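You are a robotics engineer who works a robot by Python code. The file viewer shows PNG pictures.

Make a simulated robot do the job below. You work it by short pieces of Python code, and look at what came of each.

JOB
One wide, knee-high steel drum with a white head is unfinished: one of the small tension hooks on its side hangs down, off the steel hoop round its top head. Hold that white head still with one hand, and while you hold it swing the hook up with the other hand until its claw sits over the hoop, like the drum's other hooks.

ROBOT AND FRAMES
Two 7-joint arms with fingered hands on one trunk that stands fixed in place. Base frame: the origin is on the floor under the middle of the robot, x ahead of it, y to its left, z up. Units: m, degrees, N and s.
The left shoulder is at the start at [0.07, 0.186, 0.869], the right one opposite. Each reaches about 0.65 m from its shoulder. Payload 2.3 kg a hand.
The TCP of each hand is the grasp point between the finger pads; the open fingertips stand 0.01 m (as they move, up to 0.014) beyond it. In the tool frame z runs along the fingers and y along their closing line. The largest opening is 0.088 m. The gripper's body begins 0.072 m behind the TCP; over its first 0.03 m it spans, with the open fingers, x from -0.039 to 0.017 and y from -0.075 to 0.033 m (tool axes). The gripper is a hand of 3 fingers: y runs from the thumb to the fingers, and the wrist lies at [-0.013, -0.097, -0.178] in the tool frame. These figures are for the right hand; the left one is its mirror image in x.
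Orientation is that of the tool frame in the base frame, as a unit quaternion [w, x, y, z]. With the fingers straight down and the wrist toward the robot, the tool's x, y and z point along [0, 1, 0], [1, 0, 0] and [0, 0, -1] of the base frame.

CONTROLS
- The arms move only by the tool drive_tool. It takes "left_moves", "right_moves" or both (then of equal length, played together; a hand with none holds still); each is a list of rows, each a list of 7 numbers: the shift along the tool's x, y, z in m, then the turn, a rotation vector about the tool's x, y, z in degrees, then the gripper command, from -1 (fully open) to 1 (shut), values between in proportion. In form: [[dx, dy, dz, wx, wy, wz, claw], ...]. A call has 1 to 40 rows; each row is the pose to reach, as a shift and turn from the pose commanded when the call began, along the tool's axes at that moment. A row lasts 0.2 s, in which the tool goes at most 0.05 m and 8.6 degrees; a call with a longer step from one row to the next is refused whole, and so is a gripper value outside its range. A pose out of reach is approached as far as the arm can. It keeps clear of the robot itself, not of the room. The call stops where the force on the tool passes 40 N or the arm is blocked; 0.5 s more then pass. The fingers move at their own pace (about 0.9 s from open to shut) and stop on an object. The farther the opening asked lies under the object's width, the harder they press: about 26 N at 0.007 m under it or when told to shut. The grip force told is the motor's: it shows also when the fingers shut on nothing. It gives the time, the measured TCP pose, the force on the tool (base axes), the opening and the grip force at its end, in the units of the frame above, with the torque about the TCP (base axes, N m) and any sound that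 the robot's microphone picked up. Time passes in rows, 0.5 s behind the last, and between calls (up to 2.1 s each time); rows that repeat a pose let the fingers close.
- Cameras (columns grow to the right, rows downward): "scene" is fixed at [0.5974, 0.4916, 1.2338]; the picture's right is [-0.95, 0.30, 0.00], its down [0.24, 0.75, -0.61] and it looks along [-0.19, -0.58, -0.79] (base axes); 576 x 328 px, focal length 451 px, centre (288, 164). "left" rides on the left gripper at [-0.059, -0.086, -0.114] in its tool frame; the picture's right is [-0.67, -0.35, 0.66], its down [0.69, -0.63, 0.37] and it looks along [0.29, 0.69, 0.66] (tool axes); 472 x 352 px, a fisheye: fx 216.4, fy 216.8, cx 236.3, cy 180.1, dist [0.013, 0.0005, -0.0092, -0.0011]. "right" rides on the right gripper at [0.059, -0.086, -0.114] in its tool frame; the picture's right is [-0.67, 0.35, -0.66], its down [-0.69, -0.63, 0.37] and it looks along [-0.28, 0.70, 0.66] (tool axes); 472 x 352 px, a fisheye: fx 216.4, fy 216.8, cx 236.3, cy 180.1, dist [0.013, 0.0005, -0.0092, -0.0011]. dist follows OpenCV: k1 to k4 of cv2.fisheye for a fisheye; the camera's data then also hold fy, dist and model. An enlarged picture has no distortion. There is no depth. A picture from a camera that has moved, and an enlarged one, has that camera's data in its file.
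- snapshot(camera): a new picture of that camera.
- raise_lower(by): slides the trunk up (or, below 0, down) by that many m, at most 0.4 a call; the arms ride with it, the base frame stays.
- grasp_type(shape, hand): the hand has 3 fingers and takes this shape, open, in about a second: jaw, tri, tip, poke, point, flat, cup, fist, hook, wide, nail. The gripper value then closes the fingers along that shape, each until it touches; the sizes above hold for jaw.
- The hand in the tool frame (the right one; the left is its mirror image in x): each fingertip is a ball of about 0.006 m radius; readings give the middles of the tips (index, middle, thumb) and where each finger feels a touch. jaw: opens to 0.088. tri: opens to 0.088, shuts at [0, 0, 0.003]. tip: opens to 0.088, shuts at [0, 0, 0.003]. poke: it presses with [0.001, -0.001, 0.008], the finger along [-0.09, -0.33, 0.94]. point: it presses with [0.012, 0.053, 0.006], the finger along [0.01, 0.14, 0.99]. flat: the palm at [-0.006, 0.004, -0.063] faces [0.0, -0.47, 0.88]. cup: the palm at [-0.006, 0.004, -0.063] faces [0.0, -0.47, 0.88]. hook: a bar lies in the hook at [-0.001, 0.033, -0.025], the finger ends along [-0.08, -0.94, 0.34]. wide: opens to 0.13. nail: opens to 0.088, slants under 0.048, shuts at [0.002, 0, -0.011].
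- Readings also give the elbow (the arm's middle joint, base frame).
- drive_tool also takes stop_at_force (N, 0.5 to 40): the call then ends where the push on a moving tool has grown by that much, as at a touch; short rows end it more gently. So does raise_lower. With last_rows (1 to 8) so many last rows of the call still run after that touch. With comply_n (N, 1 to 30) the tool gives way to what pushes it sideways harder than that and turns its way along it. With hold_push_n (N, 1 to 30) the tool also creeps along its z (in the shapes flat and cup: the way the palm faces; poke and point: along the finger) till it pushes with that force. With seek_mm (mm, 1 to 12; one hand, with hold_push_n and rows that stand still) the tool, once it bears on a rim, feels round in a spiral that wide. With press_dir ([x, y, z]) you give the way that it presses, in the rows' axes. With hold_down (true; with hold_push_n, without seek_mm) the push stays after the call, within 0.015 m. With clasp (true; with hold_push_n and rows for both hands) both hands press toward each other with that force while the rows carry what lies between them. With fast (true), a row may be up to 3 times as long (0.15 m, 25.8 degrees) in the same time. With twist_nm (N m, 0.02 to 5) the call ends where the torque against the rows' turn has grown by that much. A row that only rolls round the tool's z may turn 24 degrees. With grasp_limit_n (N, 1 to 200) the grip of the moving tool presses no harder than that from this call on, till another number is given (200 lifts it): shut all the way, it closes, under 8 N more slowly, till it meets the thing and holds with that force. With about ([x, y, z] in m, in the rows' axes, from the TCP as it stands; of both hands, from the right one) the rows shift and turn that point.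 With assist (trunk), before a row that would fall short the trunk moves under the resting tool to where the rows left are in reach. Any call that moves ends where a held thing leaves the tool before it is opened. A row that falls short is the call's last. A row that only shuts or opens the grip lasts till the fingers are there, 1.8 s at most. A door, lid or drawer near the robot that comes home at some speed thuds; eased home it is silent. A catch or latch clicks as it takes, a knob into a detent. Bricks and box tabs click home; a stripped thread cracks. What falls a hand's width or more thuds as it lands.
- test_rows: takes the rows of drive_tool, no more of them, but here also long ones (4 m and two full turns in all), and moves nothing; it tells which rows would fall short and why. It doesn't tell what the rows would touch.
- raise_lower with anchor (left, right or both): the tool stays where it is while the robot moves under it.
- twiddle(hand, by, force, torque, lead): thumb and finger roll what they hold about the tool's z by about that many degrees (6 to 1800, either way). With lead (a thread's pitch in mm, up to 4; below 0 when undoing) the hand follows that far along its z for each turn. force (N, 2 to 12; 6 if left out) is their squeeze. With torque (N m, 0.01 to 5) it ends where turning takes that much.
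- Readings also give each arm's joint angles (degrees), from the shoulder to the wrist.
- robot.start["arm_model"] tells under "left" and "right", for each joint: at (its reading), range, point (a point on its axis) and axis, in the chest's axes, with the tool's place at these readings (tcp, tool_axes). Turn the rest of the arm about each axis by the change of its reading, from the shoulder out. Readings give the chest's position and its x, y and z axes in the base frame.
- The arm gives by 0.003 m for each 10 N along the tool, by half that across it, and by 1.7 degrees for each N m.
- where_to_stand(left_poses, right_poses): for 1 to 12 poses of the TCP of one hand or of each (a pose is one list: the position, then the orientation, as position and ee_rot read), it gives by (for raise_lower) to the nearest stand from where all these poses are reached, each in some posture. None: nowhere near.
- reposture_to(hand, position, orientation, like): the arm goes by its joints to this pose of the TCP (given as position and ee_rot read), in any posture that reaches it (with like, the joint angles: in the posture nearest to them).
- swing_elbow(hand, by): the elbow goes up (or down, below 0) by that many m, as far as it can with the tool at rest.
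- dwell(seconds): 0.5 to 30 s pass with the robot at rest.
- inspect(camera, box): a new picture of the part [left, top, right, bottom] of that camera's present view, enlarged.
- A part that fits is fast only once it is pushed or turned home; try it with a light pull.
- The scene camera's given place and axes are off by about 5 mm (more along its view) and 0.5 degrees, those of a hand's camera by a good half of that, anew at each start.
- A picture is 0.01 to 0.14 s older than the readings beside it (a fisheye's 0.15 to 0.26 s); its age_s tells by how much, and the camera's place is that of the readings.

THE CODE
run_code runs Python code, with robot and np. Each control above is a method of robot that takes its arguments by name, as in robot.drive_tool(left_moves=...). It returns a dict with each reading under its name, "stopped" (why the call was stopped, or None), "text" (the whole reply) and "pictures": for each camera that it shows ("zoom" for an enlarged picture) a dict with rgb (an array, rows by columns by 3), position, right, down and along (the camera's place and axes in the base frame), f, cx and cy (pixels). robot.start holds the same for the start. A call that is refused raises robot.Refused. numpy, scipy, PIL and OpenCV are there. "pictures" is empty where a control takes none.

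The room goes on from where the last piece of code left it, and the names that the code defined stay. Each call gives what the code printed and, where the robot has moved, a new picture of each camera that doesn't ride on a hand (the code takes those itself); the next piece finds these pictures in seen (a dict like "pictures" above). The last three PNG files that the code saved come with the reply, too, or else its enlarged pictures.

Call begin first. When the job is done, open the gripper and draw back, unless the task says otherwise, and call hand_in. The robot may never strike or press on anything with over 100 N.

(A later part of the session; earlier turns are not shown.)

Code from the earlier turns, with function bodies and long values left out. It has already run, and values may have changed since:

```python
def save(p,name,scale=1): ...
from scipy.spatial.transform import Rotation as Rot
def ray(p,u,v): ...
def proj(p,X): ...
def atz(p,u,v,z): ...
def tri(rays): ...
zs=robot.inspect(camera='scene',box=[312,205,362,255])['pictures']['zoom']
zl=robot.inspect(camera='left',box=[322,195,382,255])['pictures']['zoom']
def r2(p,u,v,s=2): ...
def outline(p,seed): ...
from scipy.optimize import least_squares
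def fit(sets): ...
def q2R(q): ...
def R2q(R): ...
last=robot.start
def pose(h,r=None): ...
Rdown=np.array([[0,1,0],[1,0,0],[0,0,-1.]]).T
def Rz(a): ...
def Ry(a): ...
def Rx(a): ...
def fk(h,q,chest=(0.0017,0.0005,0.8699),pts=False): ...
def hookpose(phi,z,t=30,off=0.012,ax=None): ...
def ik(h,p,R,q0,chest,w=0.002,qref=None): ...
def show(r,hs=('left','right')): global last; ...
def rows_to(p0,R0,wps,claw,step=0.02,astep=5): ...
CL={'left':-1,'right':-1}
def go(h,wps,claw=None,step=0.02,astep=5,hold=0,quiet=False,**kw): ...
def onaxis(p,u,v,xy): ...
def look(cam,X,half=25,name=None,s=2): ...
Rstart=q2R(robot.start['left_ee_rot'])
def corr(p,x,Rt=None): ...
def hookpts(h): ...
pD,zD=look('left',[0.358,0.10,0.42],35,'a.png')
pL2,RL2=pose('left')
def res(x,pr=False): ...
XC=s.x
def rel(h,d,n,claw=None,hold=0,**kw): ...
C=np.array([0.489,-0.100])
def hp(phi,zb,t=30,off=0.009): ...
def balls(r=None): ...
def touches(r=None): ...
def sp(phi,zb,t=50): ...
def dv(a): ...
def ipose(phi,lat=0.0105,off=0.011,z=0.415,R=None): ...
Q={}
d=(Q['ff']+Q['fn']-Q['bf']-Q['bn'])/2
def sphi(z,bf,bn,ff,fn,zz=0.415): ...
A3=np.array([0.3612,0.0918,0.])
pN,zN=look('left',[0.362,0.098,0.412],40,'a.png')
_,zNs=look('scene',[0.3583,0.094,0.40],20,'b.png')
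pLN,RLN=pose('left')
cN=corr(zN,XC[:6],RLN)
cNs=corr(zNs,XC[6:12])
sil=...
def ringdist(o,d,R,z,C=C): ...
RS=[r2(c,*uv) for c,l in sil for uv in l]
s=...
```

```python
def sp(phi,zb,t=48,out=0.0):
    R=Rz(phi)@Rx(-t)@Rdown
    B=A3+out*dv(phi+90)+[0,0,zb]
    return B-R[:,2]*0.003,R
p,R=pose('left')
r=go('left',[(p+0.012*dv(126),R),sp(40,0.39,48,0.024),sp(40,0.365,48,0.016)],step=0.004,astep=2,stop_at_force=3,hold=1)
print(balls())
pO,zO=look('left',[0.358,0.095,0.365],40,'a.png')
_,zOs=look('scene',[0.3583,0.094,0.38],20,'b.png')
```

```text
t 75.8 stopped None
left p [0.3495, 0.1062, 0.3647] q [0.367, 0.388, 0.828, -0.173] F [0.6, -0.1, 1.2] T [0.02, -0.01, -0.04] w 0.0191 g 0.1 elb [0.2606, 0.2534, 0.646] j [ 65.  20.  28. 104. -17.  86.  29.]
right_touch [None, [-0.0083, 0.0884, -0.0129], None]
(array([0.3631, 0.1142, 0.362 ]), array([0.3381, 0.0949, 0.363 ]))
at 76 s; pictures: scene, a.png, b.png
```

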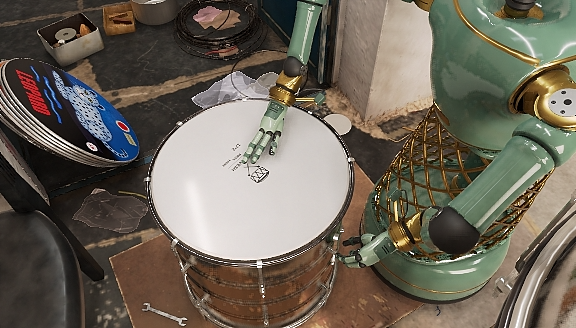

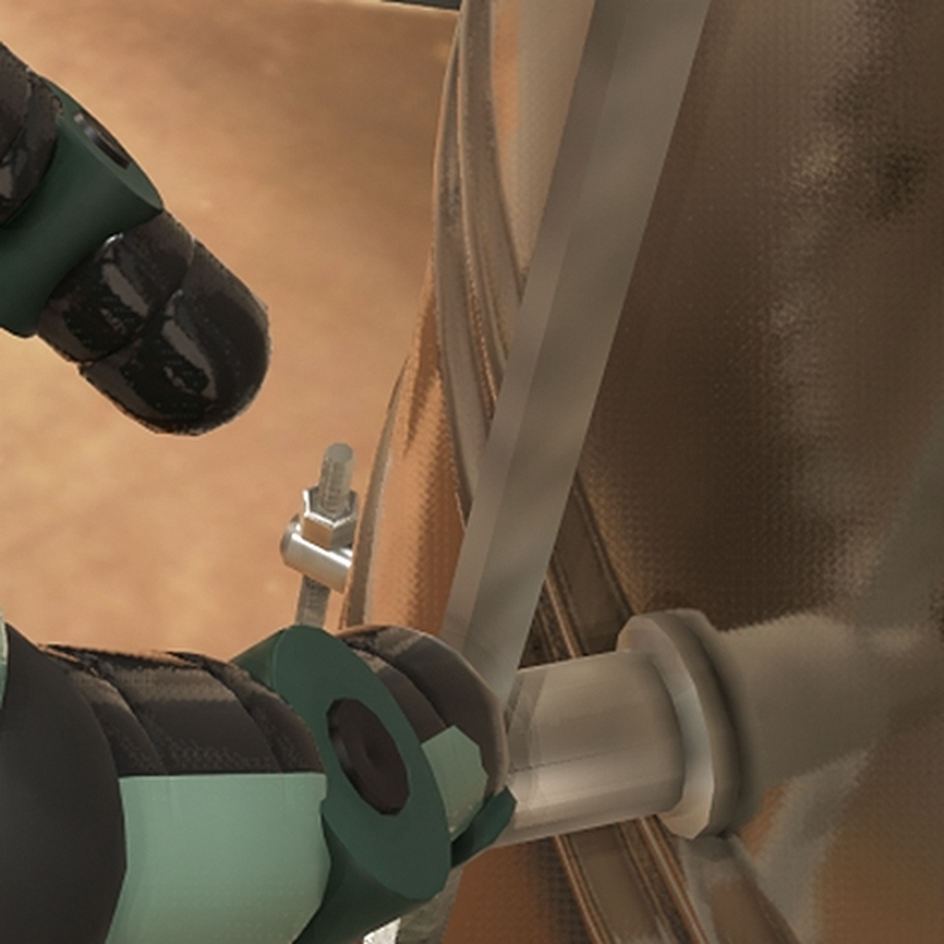

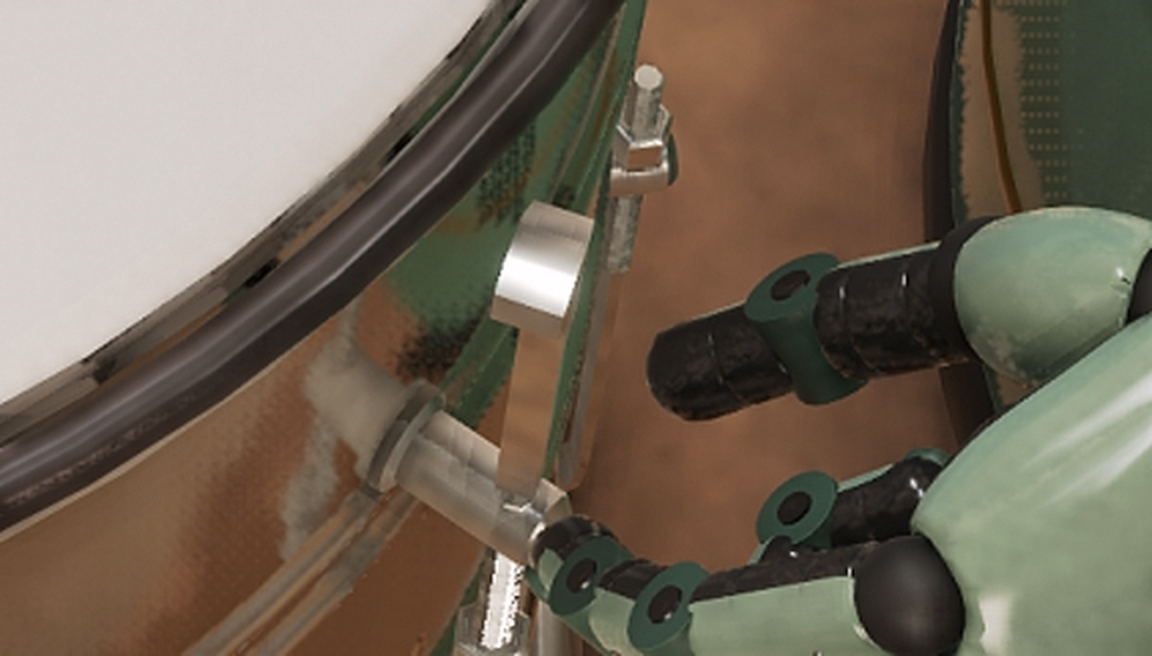

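```python
def locate(zleft,stemuv,zscene,idxuv,thuv):
    pL_,RL_=pose('left'); cl_=corr(zleft,XC[:6],RL_); cs_=corr(zscene,XC[6:12]); bi,bt=balls()
    # stem plane from left camera (reported frame)
    az=[]
    for uv in stemuv:
        o,d=r2(cl_,*uv); az.append(np.degrees(np.arctan2(d[1],d[0])))
    print('az',az,'cam',o)
    offs=[]
    for b,uv in ((bi,idxuv),(bt,thuv)):
        oo,d=r2(cs_,*uv); X=oo+d*(b[2]-oo[2])/d[2]; offs.append(b-X)
    print('reported-minus-scene',offs)
    ax=np.array([0.3590,0.0932,0])+np.mean(offs,0)
    a=np.mean(az); print('scene says',ax,'left-cam lateral miss',(ax-o)@dv(a+90))
    print('idx pred',proj(cl_,bi)*2+.5,'thumb pred',proj(cl_,bt)*2+.5)
    return ax,o,a
ax,o,a=locate(zO,[(515,520),(626,100)],zOs,(570,552),(690,372))
cOs=corr(zOs,XC[6:12])
for z in (0.339,0.365,0.41): print(proj(cOs,[0.3590,0.0932,z])*2+.5)
```

```text
az [np.float64(1.776739307423489), np.float64(1.4698429973274638)] cam [0.2586 0.089  0.4825]
reported-minus-scene [array([ 0.0021,  0.0013, -0.    ]), array([0.0014, 0.0008, 0.    ])]
scene says [0.3608 0.0943 0.    ] left-cam lateral miss 0.0023759338344797377
idx pred [209.5337 365.7617] thumb pred [396.8014 753.0023]
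[513.5777 497.5561]
[530.028  406.0568]
[560.2186 238.1315]
at 76 s; pictures: none, as the robot has not moved
```

```python
A3=np.array([0.3608,0.0919,0.])
r=go('left',[sp(40,0.365,48,0.0)],step=0.002,astep=2,stop_at_force=3,hold=1)
print(np.mean(balls(),0))
e=A3+[0,0,0.365]-np.mean(balls(),0); e[2]=0
if np.linalg.norm(e)>0.001: r=rel('left',e,1,hold=1); print(np.mean(balls(),0))
pO,zO=look('left',[0.358,0.095,0.365],40,'a.png')
r=robot.drive_tool(left_moves=[[0,0,0,0,0,0,1]]*4,grasp_limit_n=10); CL['left']=1; show(r); print(r['left_fingertips'],touches())
pP,zP=look('left',[0.358,0.095,0.375],55,'b.png')
_,zPs=look('scene',[0.3583,0.094,0.38],20,'c.png')
```

```text
t 78.2 stopped None
left p [0.3607, 0.0937, 0.3688] q [0.371, 0.384, 0.828, -0.17] F [0.3, 0.3, 0.6] T [-0.02, -0.02, 0.0] w 0.0191 g 0.0 elb [0.2643, 0.2451, 0.6509] j [ 66.  18.  30. 103. -15.  86.  27.]
right_touch [None, [-0.0091, 0.0878, -0.0125], None]
[0.3618 0.0921 0.3666]
t 78.7 stopped None
left p [0.3594, 0.0926, 0.369] q [0.371, 0.384, 0.828, -0.17] F [0.0, -0.7, -0.6] T [0.0, 0.0, -0.03] w 0.0191 g 0.1 elb [0.2631, 0.2469, 0.6474] j [ 65.  18.  30. 103. -15.  86.  27.]
right_touch [None, [-0.0089, 0.0881, -0.0136], None]
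[[0.0003, 0.0156, 0.0037], [0.0067, -0.0023, -0.0402], [0.0004, -0.016, 0.0022]] rightF [1.3, -0.9, 4.9]
[0.3605 0.091  0.3668]
t 80.6 stopped None
left p [0.3597, 0.0925, 0.3689] q [0.371, 0.384, 0.828, -0.17] F [1.5, 0.5, 0.2] T [0.01, 0.06, 0.0] w 0.0001 g 10.4 elb [0.2631, 0.2469, 0.6474] j [ 65.  18.  30. 103. -15.  86.  27.]
right p [0.4311, -0.169, 0.411] q [0.055, 0.42, 0.898, 0.12] F [0.6, 0.2, 6.6] T [0.33, -0.49, -0.04] w 0.0001 g 0.1 elb [0.2383, -0.3457, 0.7313] j [ 88.  46.  36.  92. -72.  18. -16.]
left_touch [[-0.0013, 0.0, 0.0029], None, [-0.0006, -0.0021, 0.0018]]
right_touch [None, [-0.0088, 0.0882, -0.0129], None]
[[-0.0005, 0.0026, 0.0028], [0.0064, -0.0034, -0.0448], [-0.0002, -0.0056, 0.0024]] [array([0.3617, 0.0902, 0.3679]), None, array([0.3592, 0.0898, 0.3681])]
at 81 s; pictures: scene, a.png, b.png, c.png
```

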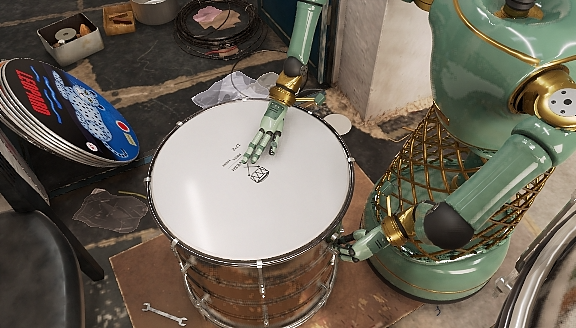

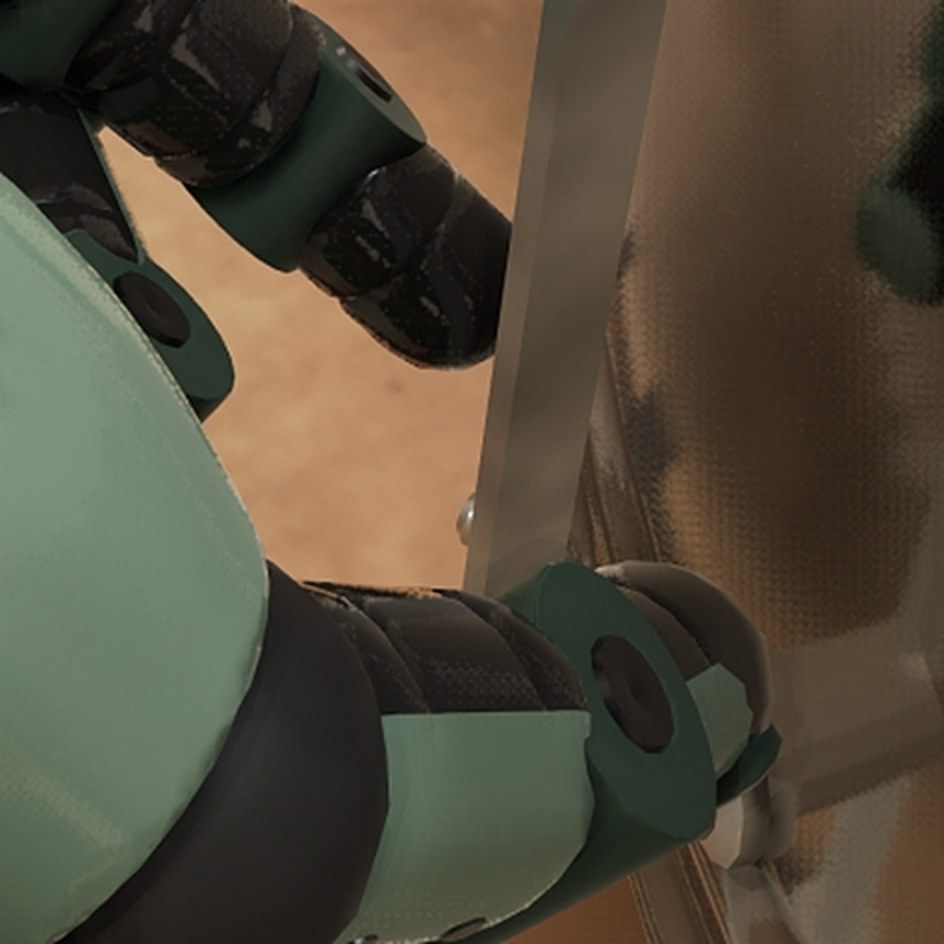

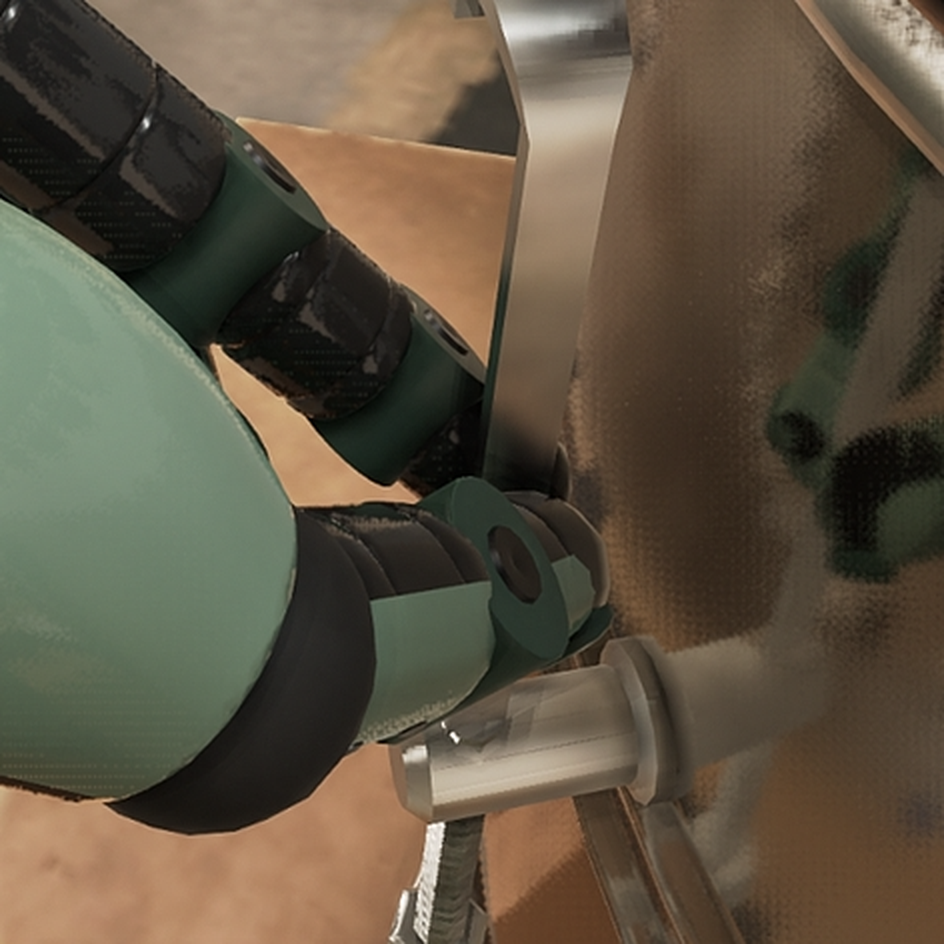

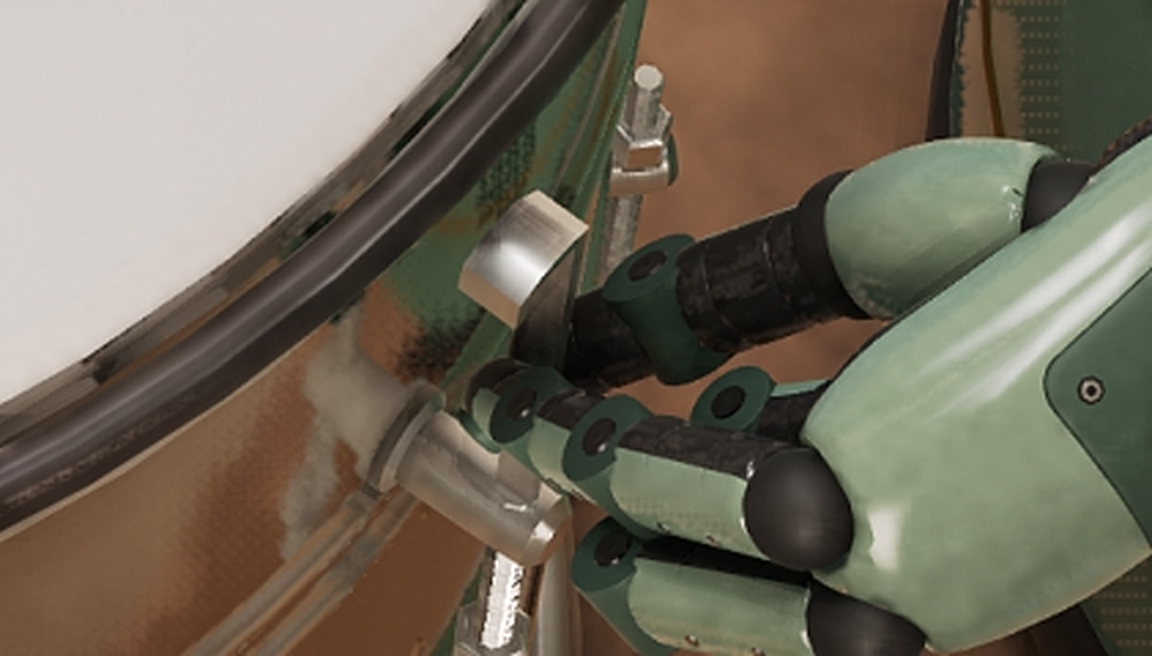

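```python
print(sphi(zPs,(537,190),(588,227),(464,263),(524,304)))
def turn(deg,n,dz=0.0,shift=(0,0),pt=(-0.0008,-0.0012,0.0025),**kw):
    p,R=pose('left'); pt=np.array(pt); c=p+R@pt; rows=[]
    for i in range(1,n+1):
        Rn=Rz(deg*i/n)@R; pn=c+np.array([shift[0],shift[1],dz])*i/n-Rn@pt
        rows.append([float(x) for x in np.r_[R.T@(pn-p),np.degrees(Rot.from_matrix(R.T@Rn).as_rotvec()),CL['left']]])
    rows.append(rows[-1])
    r=robot.drive_tool(left_moves=rows,**kw); show(r,('left',)); print(r['left_fingertips'],'c',pose('left')[0]+pose('left')[1]@pt,'rightF',r['right_force']); return r
r=turn(8,4,stop_at_force=5)
_,z=look('scene',[0.3583,0.094,0.40],20,'a.png')
r=rel('left',[0,0,0.016],8,stop_at_force=3,hold=1)
_,zQs=look('scene',[0.3583,0.094,0.40],20,'b.png')
_,zQ=look('left',[0.362,0.095,0.425],45,'c.png')
```

```text
(np.float64(30.869775362887843), np.float64(0.014025521908205135), array([0.3586, 0.0918, 0.415 ]))
t 82.2 stopped None
left p [0.3589, 0.0929, 0.3687] q [0.38, 0.327, 0.853, -0.144] F [3.1, -0.5, -0.4] T [-0.02, -0.04, 0.02] w 0.0001 g 10.5 elb [0.2585, 0.2358, 0.6383] j [ 62.  16.  35. 102.  -8.  91.  27.]
left_touch [[-0.0012, 0.0003, 0.0029], None, [-0.0014, -0.0023, 0.0034]]
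right_touch [None, [-0.0091, 0.0875, -0.013], None]
[[-0.0005, 0.0026, 0.0028], [0.0068, -0.0021, -0.0491], [-0.0002, -0.0056, 0.0024]] c [0.3599 0.0904 0.3676] rightF [0.0, 1.0, 5.7]
t 84.3 stopped None
left p [0.3592, 0.0927, 0.3845] q [0.38, 0.328, 0.853, -0.145] F [1.1, 0.4, -0.1] T [-0.01, 0.01, -0.01] w 0.0001 g 9.8 elb [0.2649, 0.2401, 0.649] j [ 65.  17.  35. 107.  -7.  93.  26.]
left_touch [[-0.0016, 0.0004, 0.0028], None, [0.0006, -0.0005, 0.0026]]
right_touch [None, [-0.0096, 0.0878, -0.0118], None]
[[-0.0011, 0.0044, 0.0034], [0.0068, -0.0021, -0.0491], [0.0004, -0.0049, 0.0027]] rightF [-0.7, -0.7, 8.5]
at 84 s; pictures: scene, a.png, b.png, c.png
```

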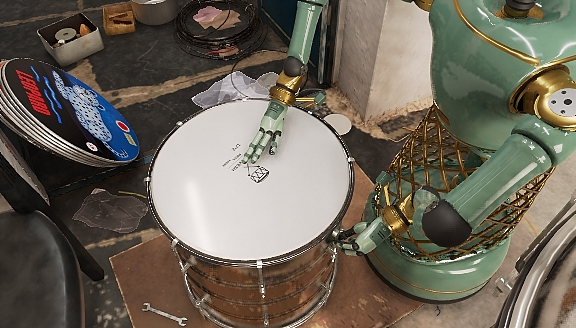

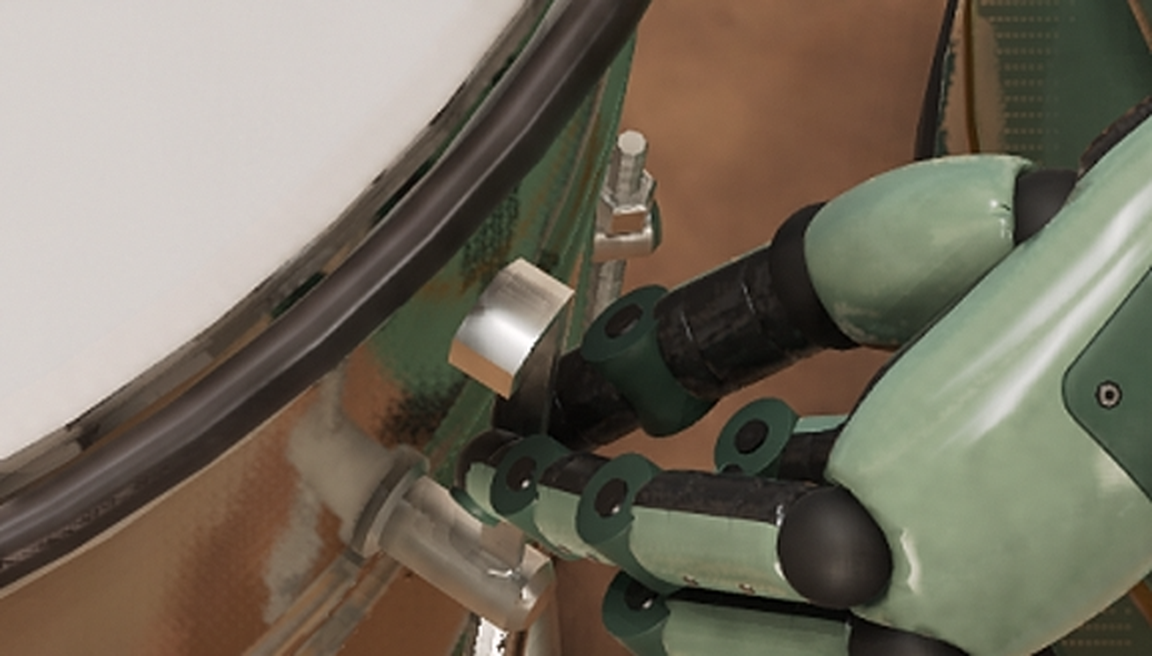

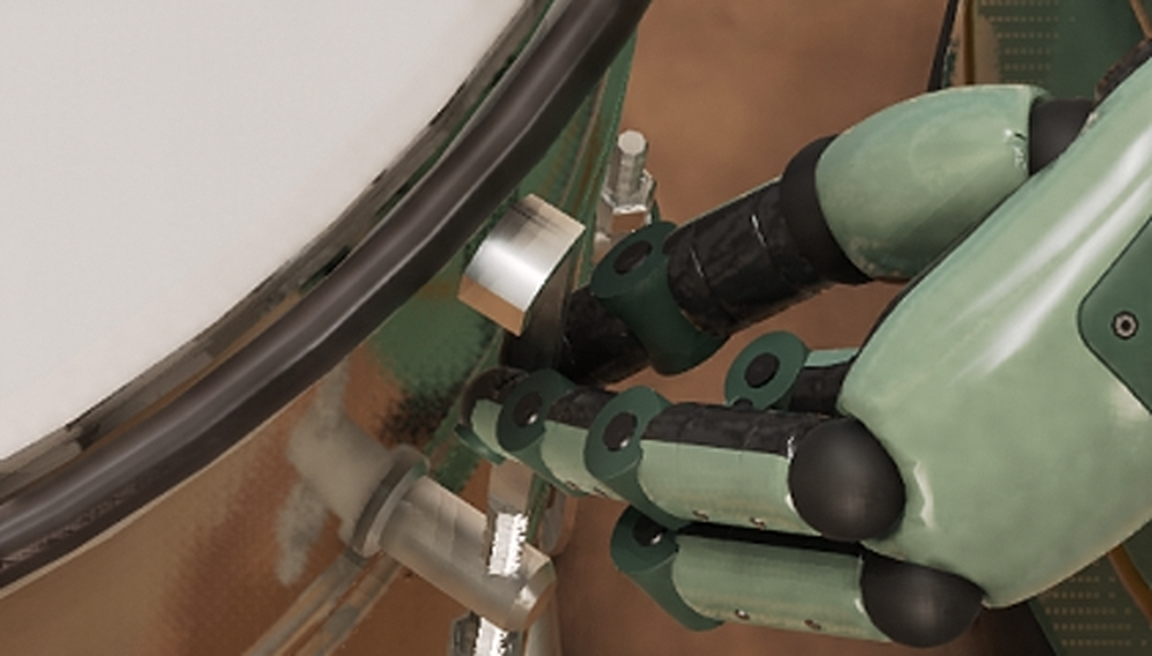

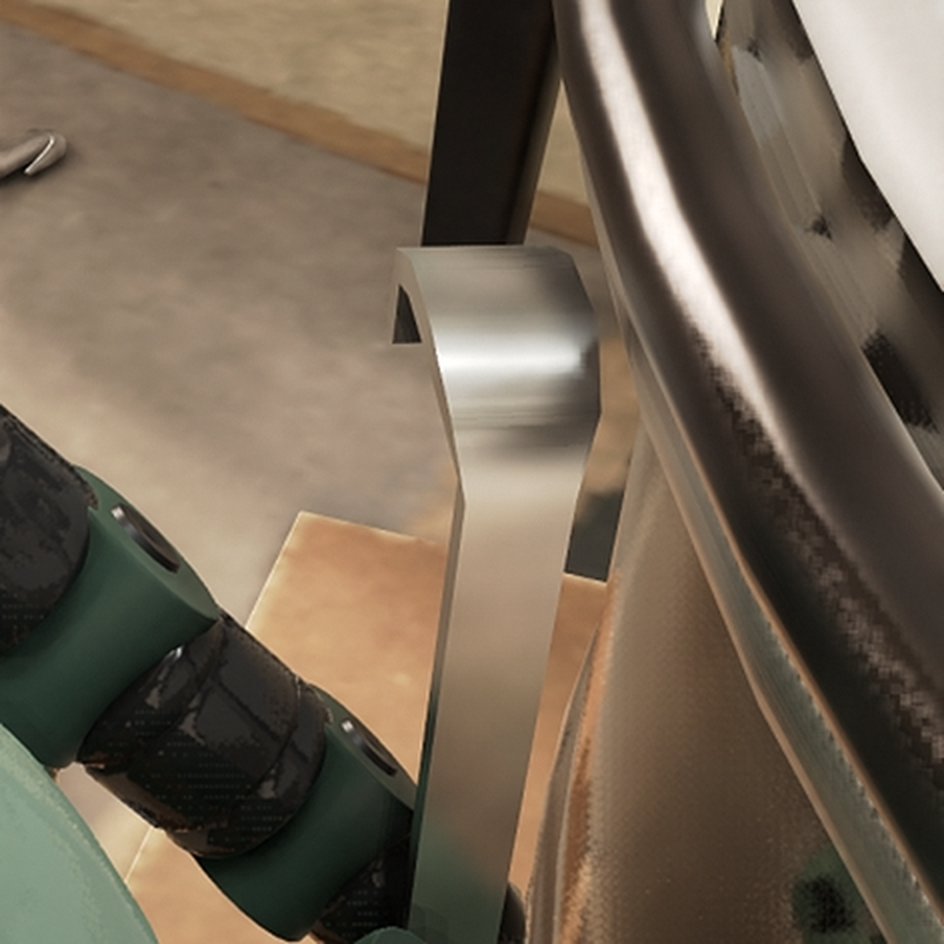

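```python
r=rel('left',[0,0,0.018],14,stop_at_force=3.5,hold=1)
_,zQs=look('scene',[0.3583,0.094,0.40],22,'b.png')
_,zQ=look('left',[0.362,0.095,0.44],45,'c.png')
```

```text
t 86.2 stopped stopped in row 7 (left hand): the force on the tool changed by as much as was asked; the commanded pose now lies on the row's line, as far along as the tool got
left p [0.3591, 0.0921, 0.3879] q [0.38, 0.327, 0.853, -0.144] F [1.0, 2.2, -2.8] T [0.0, -0.01, 0.03] w 0.0001 g 10.1 elb [0.2658, 0.243, 0.6513] j [ 66.  18.  35. 109.  -7.  94.  25.]
left_touch [[-0.0009, 0.0003, 0.0025], None, [0.0003, -0.0024, 0.0023]]
right_touch [None, [-0.0094, 0.0876, -0.0133], None]
[[-0.0025, 0.0034, 0.0032], [0.0068, -0.0021, -0.0491], [0.0, -0.0065, 0.0024]] rightF [-0.9, -1.0, 6.9]
at 86 s; pictures: scene, b.png, c.png
```

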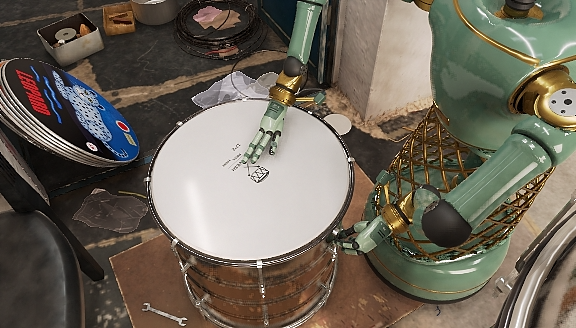

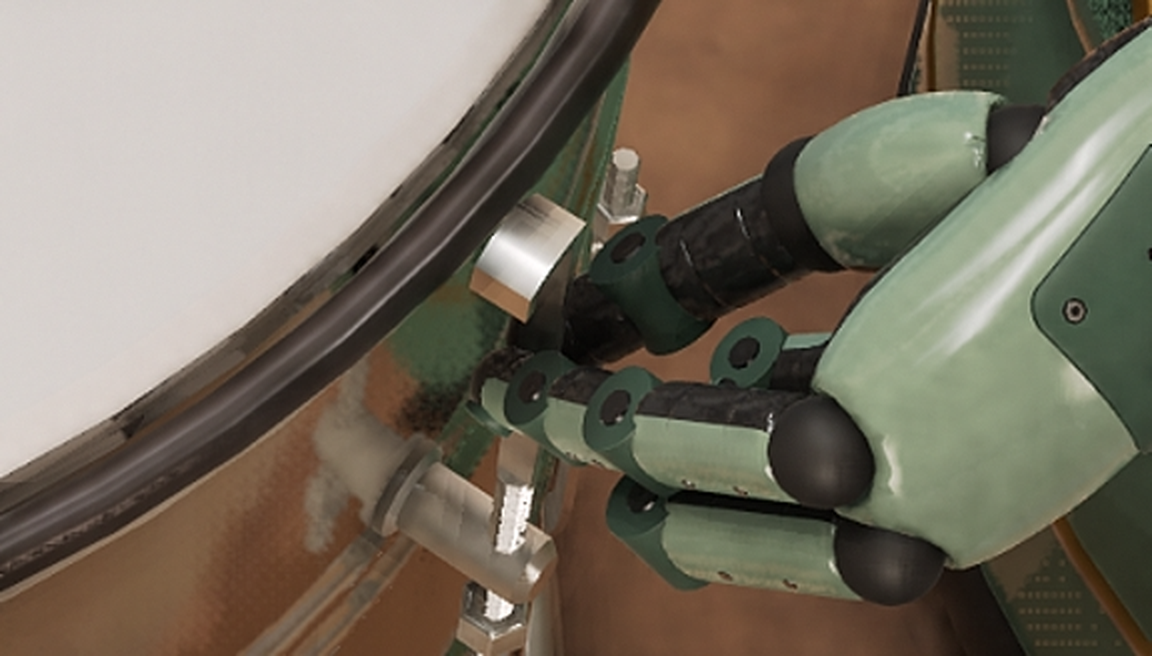

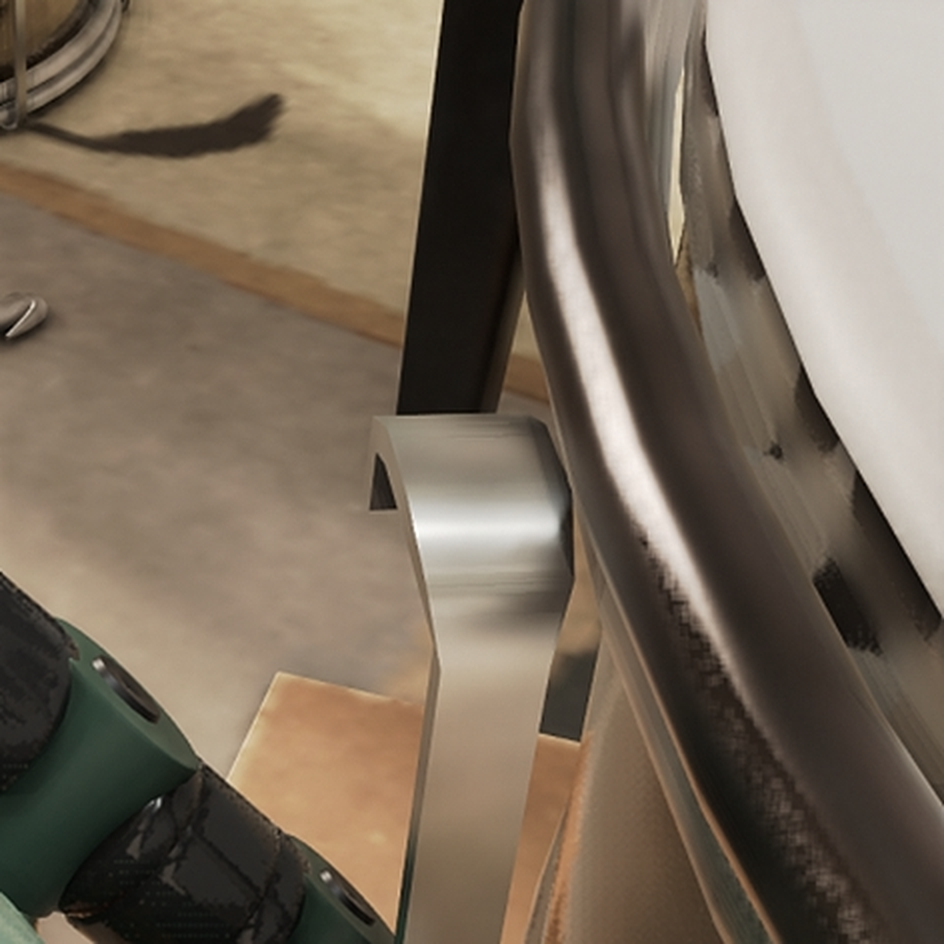

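```python
print(sphi(zQs,(532,194),(586,224),(477,263),(533,297),0.434))
s_=0.002*dv(45)
r=turn(6,5,dz=-0.004,shift=s_[:2],stop_at_force=7)
_,zQs=look('scene',[0.3583,0.094,0.40],22,'b.png')
_,zQ=look('left',[0.362,0.095,0.41],55,'c.png')
```

```text
(np.float64(35.705114770830505), np.float64(0.013519585926729185), array([0.3588, 0.0915, 0.434 ]))
t 87.5 stopped None
left p [0.36, 0.0932, 0.3848] q [0.387, 0.28, 0.87, -0.125] F [0.8, -0.2, -0.5] T [-0.01, 0.01, -0.01] w 0.0001 g 9.9 elb [0.2609, 0.231, 0.639] j [ 63.  16.  39. 106.  -2.  97.  26.]
left_touch [[-0.0016, 0.0001, 0.0031], None, [-0.001, -0.002, 0.0035]]
right_touch [None, [-0.009, 0.0883, -0.0124], None]
[[-0.0025, 0.0034, 0.0032], [0.0068, -0.0021, -0.0491], [0.0, -0.0065, 0.0024]] c [0.3612 0.0908 0.3837] rightF [-0.7, -0.3, 6.9]
at 88 s; pictures: scene, b.png, c.png
```

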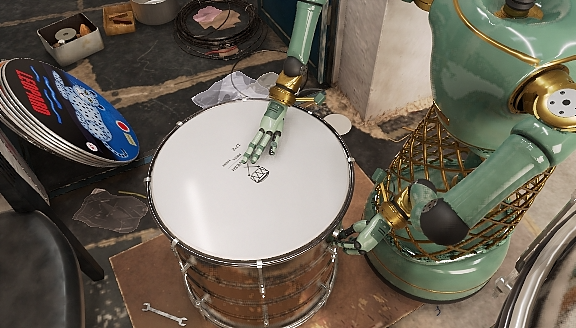

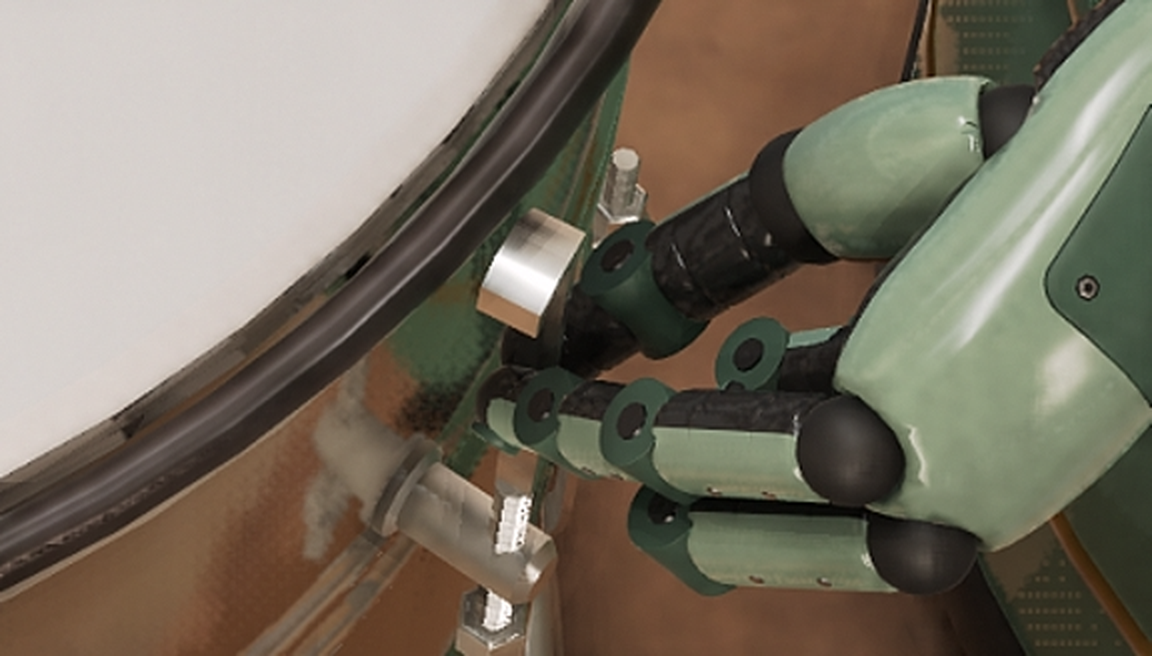

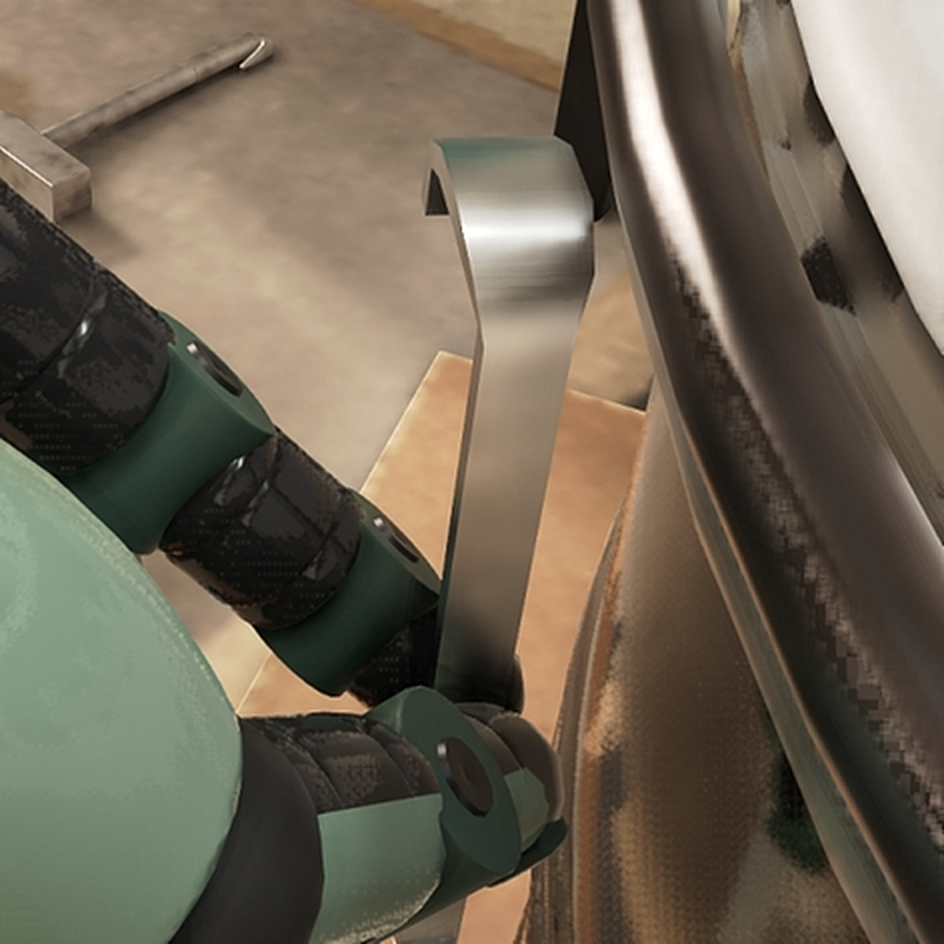

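```python
print(sphi(zQs,(532,207),(586,233),(482,284),(541,312),0.431))
r=rel('left',[0,0,0.018],18,stop_at_force=4.5,hold=1)
_,zQs=look('scene',[0.3583,0.094,0.40],22,'b.png')
_,zQ=look('left',[0.362,0.095,0.44],45,'c.png')
```

```text
(np.float64(40.948241786514714), np.float64(0.013980998923518444), array([0.3586, 0.0916, 0.431 ]))
t 89.5 stopped stopped in row 8 (left hand): the force on the tool changed by as much as was asked; the commanded pose now lies on the row's line, as far along as the tool got
left p [0.3596, 0.093, 0.3881] q [0.387, 0.28, 0.87, -0.125] F [-2.0, 0.6, -3.4] T [0.05, -0.03, 0.02] w 0.0001 g 10.2 elb [0.2617, 0.238, 0.6415] j [ 64.  16.  39. 107.  -2.  97.  26.]
left_touch [[-0.0006, -0.0008, 0.0026], None, [-0.0005, -0.0033, 0.0031]]
right_touch [None, [-0.0092, 0.0884, -0.0125], None]
[[-0.0031, 0.0025, 0.0028], [0.0068, -0.0021, -0.0491], [0.0003, -0.0075, 0.0024]] rightF [-0.7, -0.6, 7.9]
at 90 s; pictures: scene, b.png, c.png
```

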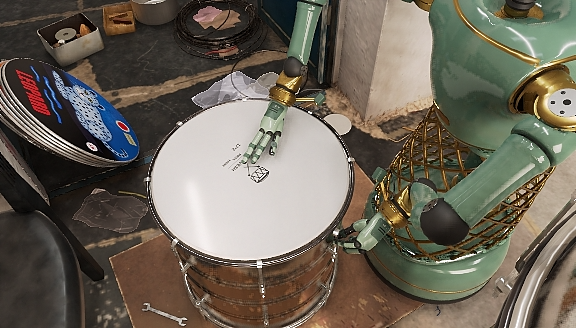

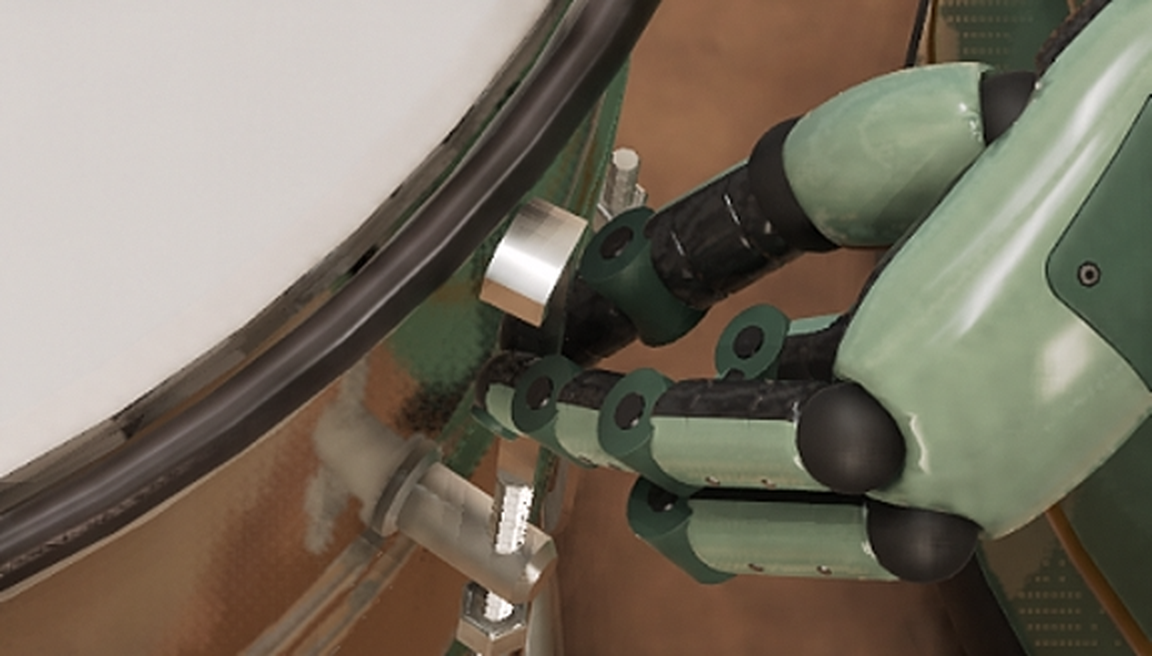

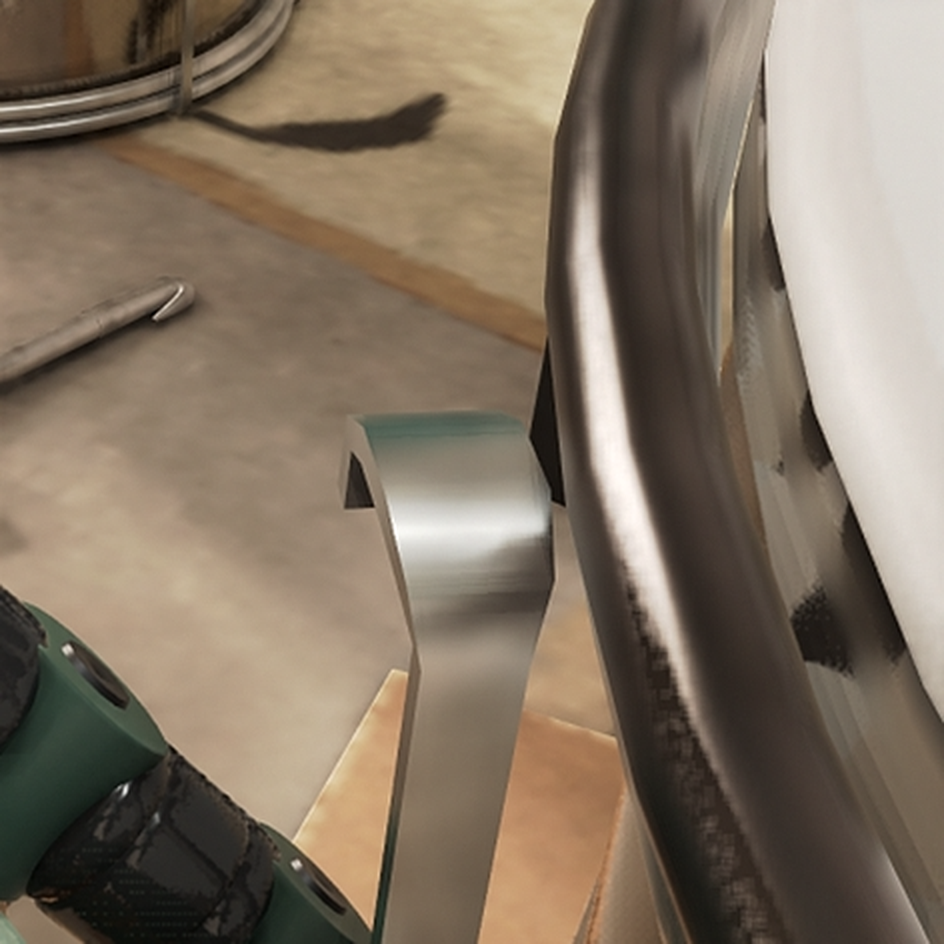

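```python
pLq,RLq=pose('left'); cq=corr(zQ,XC[:6],RLq); cqs=corr(zQs,XC[6:12])
for k,a,b in (('PIP',(97,675),(628,410)),('DIP',(319,890),(537,393))):
    X,e=tri([r2(cq,*a),r2(cqs,*b)]); print(k,RLq.T@(X-pLq),e)
r=rel('left',[0,0,-0.018],9,stop_at_force=6,hold=1)
r=rel('left',[0,0,0],1,claw=0.5,hold=2)
p,R=pose('left')
r=go('left',[(p+0.022*dv(140),R)],step=0.004,stop_at_force=3)
_,zRs=look('scene',[0.3583,0.094,0.40],20,'b.png')
```

```text
PIP [-0.0127  0.0173 -0.0328] [np.float64(0.0005539074630202986), np.float64(0.0005539074630201474)]
DIP [-0.0095  0.0099 -0.0124] [np.float64(0.0006012136536180046), np.float64(0.0006012136536180484)]
t 92.0 stopped None
left p [0.36, 0.0946, 0.3729] q [0.387, 0.28, 0.87, -0.125] F [-1.7, -2.1, -0.3] T [0.0, -0.01, -0.03] w 0.0002 g 10.4 elb [0.2584, 0.2326, 0.6314] j [ 61.  15.  38. 102.  -3.  95.  27.]
left_touch [[-0.0006, -0.0007, 0.0029], None, [-0.0006, -0.0026, 0.0033]]
right_touch [None, [-0.0098, 0.0872, -0.0139], None]
[[-0.0031, 0.0025, 0.0028], [0.0068, -0.0021, -0.0491], [-0.0015, -0.0077, 0.0018]] rightF [0.6, -0.6, 7.0]
t 93.8 stopped None
left p [0.3604, 0.095, 0.373] q [0.387, 0.28, 0.87, -0.125] F [-0.8, 0.1, -0.2] T [0.01, 0.0, 0.01] w 0.0232 g 0.0 elb [0.2591, 0.2333, 0.6303] j [ 61.  15.  38. 102.  -3.  95.  27.]
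right_touch [None, [-0.009, 0.0883, -0.0127], None]
[[-0.0005, 0.0168, 0.0027], [0.0078, -0.0037, -0.0393], [-0.0003, -0.0182, 0.0022]] rightF [0.5, 0.0, 6.3]
t 95.5 stopped None
left p [0.3414, 0.109, 0.3714] q [0.387, 0.28, 0.87, -0.125] F [0.1, 0.3, -1.6] T [0.01, -0.01, -0.03] w 0.0232 g 0.1 elb [0.2516, 0.2409, 0.6289] j [ 60.  17.  36. 106.  -6.  98.  29.]
right_touch [None, [-0.0082, 0.0877, -0.0136], None]
at 96 s; pictures: scene, b.png
```

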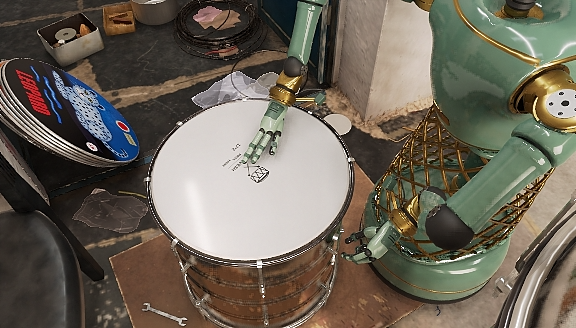

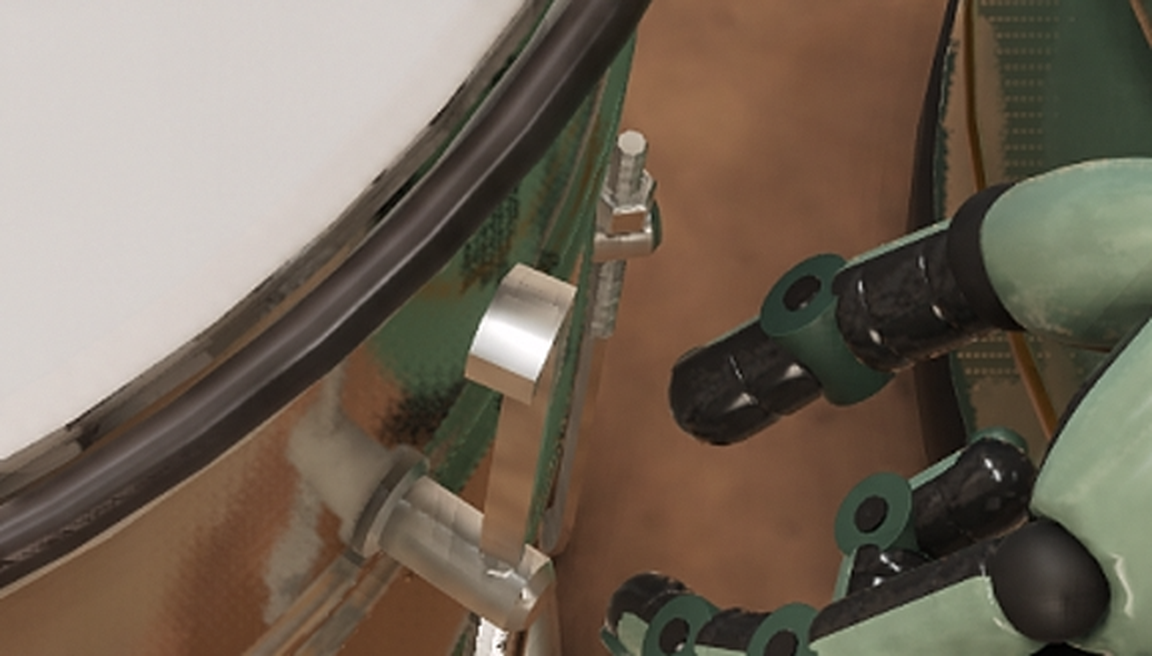

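```python
print(sphi(zRs,(521,264),(577,286),(472,354),(538,379)))
A3=np.array([0.3600,0.0922,0.])
Rh=sp(25,0.4,50)[1]
r=go('left',[pose('left')],claw=0.25,hold=2)
tipI=np.array(last['left_fingertips'][0]); print(tipI)
def ih(phi,off,lat,z=0.4105): return ipose(phi,lat,off,z,Rh)
r=go('left',[ih(46,0.027,0.028,0.39),ih(46,0.027,0.02)],step=0.005,astep=3,stop_at_force=3)
r=go('left',[ih(46,0.026,-0.010)],step=0.003,stop_at_force=2.5,hold=1)
print(balls())
_,zS=look('left',[0.366,0.098,0.412],40,'a.png')
_,zSs=look('scene',[0.3583,0.094,0.40],20,'b.png')
```

```text
(np.float64(45.82286888479157), np.float64(0.014328041706178912), array([0.3583, 0.092 , 0.415 ]))
t 96.8 stopped None
left p [0.3415, 0.1089, 0.3713] q [0.387, 0.28, 0.87, -0.125] F [0.5, 0.5, 0.7] T [0.01, 0.04, 0.01] w 0.0332 g 0.0 elb [0.2516, 0.2409, 0.6289] j [ 60.  17.  36. 106.  -6.  98.  29.]
right_touch [None, [-0.0099, 0.0878, -0.0133], None]
[0.     0.022  0.0024]
t 100.1 stopped None
left p [0.3459, 0.1196, 0.412] q [0.356, 0.488, 0.764, -0.226] F [0.1, 0.6, 0.3] T [0.04, -0.02, -0.01] w 0.0331 g 0.0 elb [0.2721, 0.2832, 0.705] j [ 81.  26.  13. 116. -34.  80.  32.]
right_touch [None, [-0.0092, 0.0883, -0.0136], None]
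t 102.8 stopped None
left p [0.3636, 0.0938, 0.4135] q [0.358, 0.487, 0.763, -0.23] F [-0.4, 0.8, -0.7] T [0.02, 0.02, 0.02] w 0.0331 g 0.1 elb [0.2809, 0.2634, 0.7008] j [ 82.  22.  17. 113. -28.  77.  32.]
right_touch [None, [-0.0086, 0.0878, -0.0139], None]
(array([0.3843, 0.1014, 0.4119]), array([0.3436, 0.0829, 0.4128]))
at 103 s; pictures: scene, a.png, b.png
```

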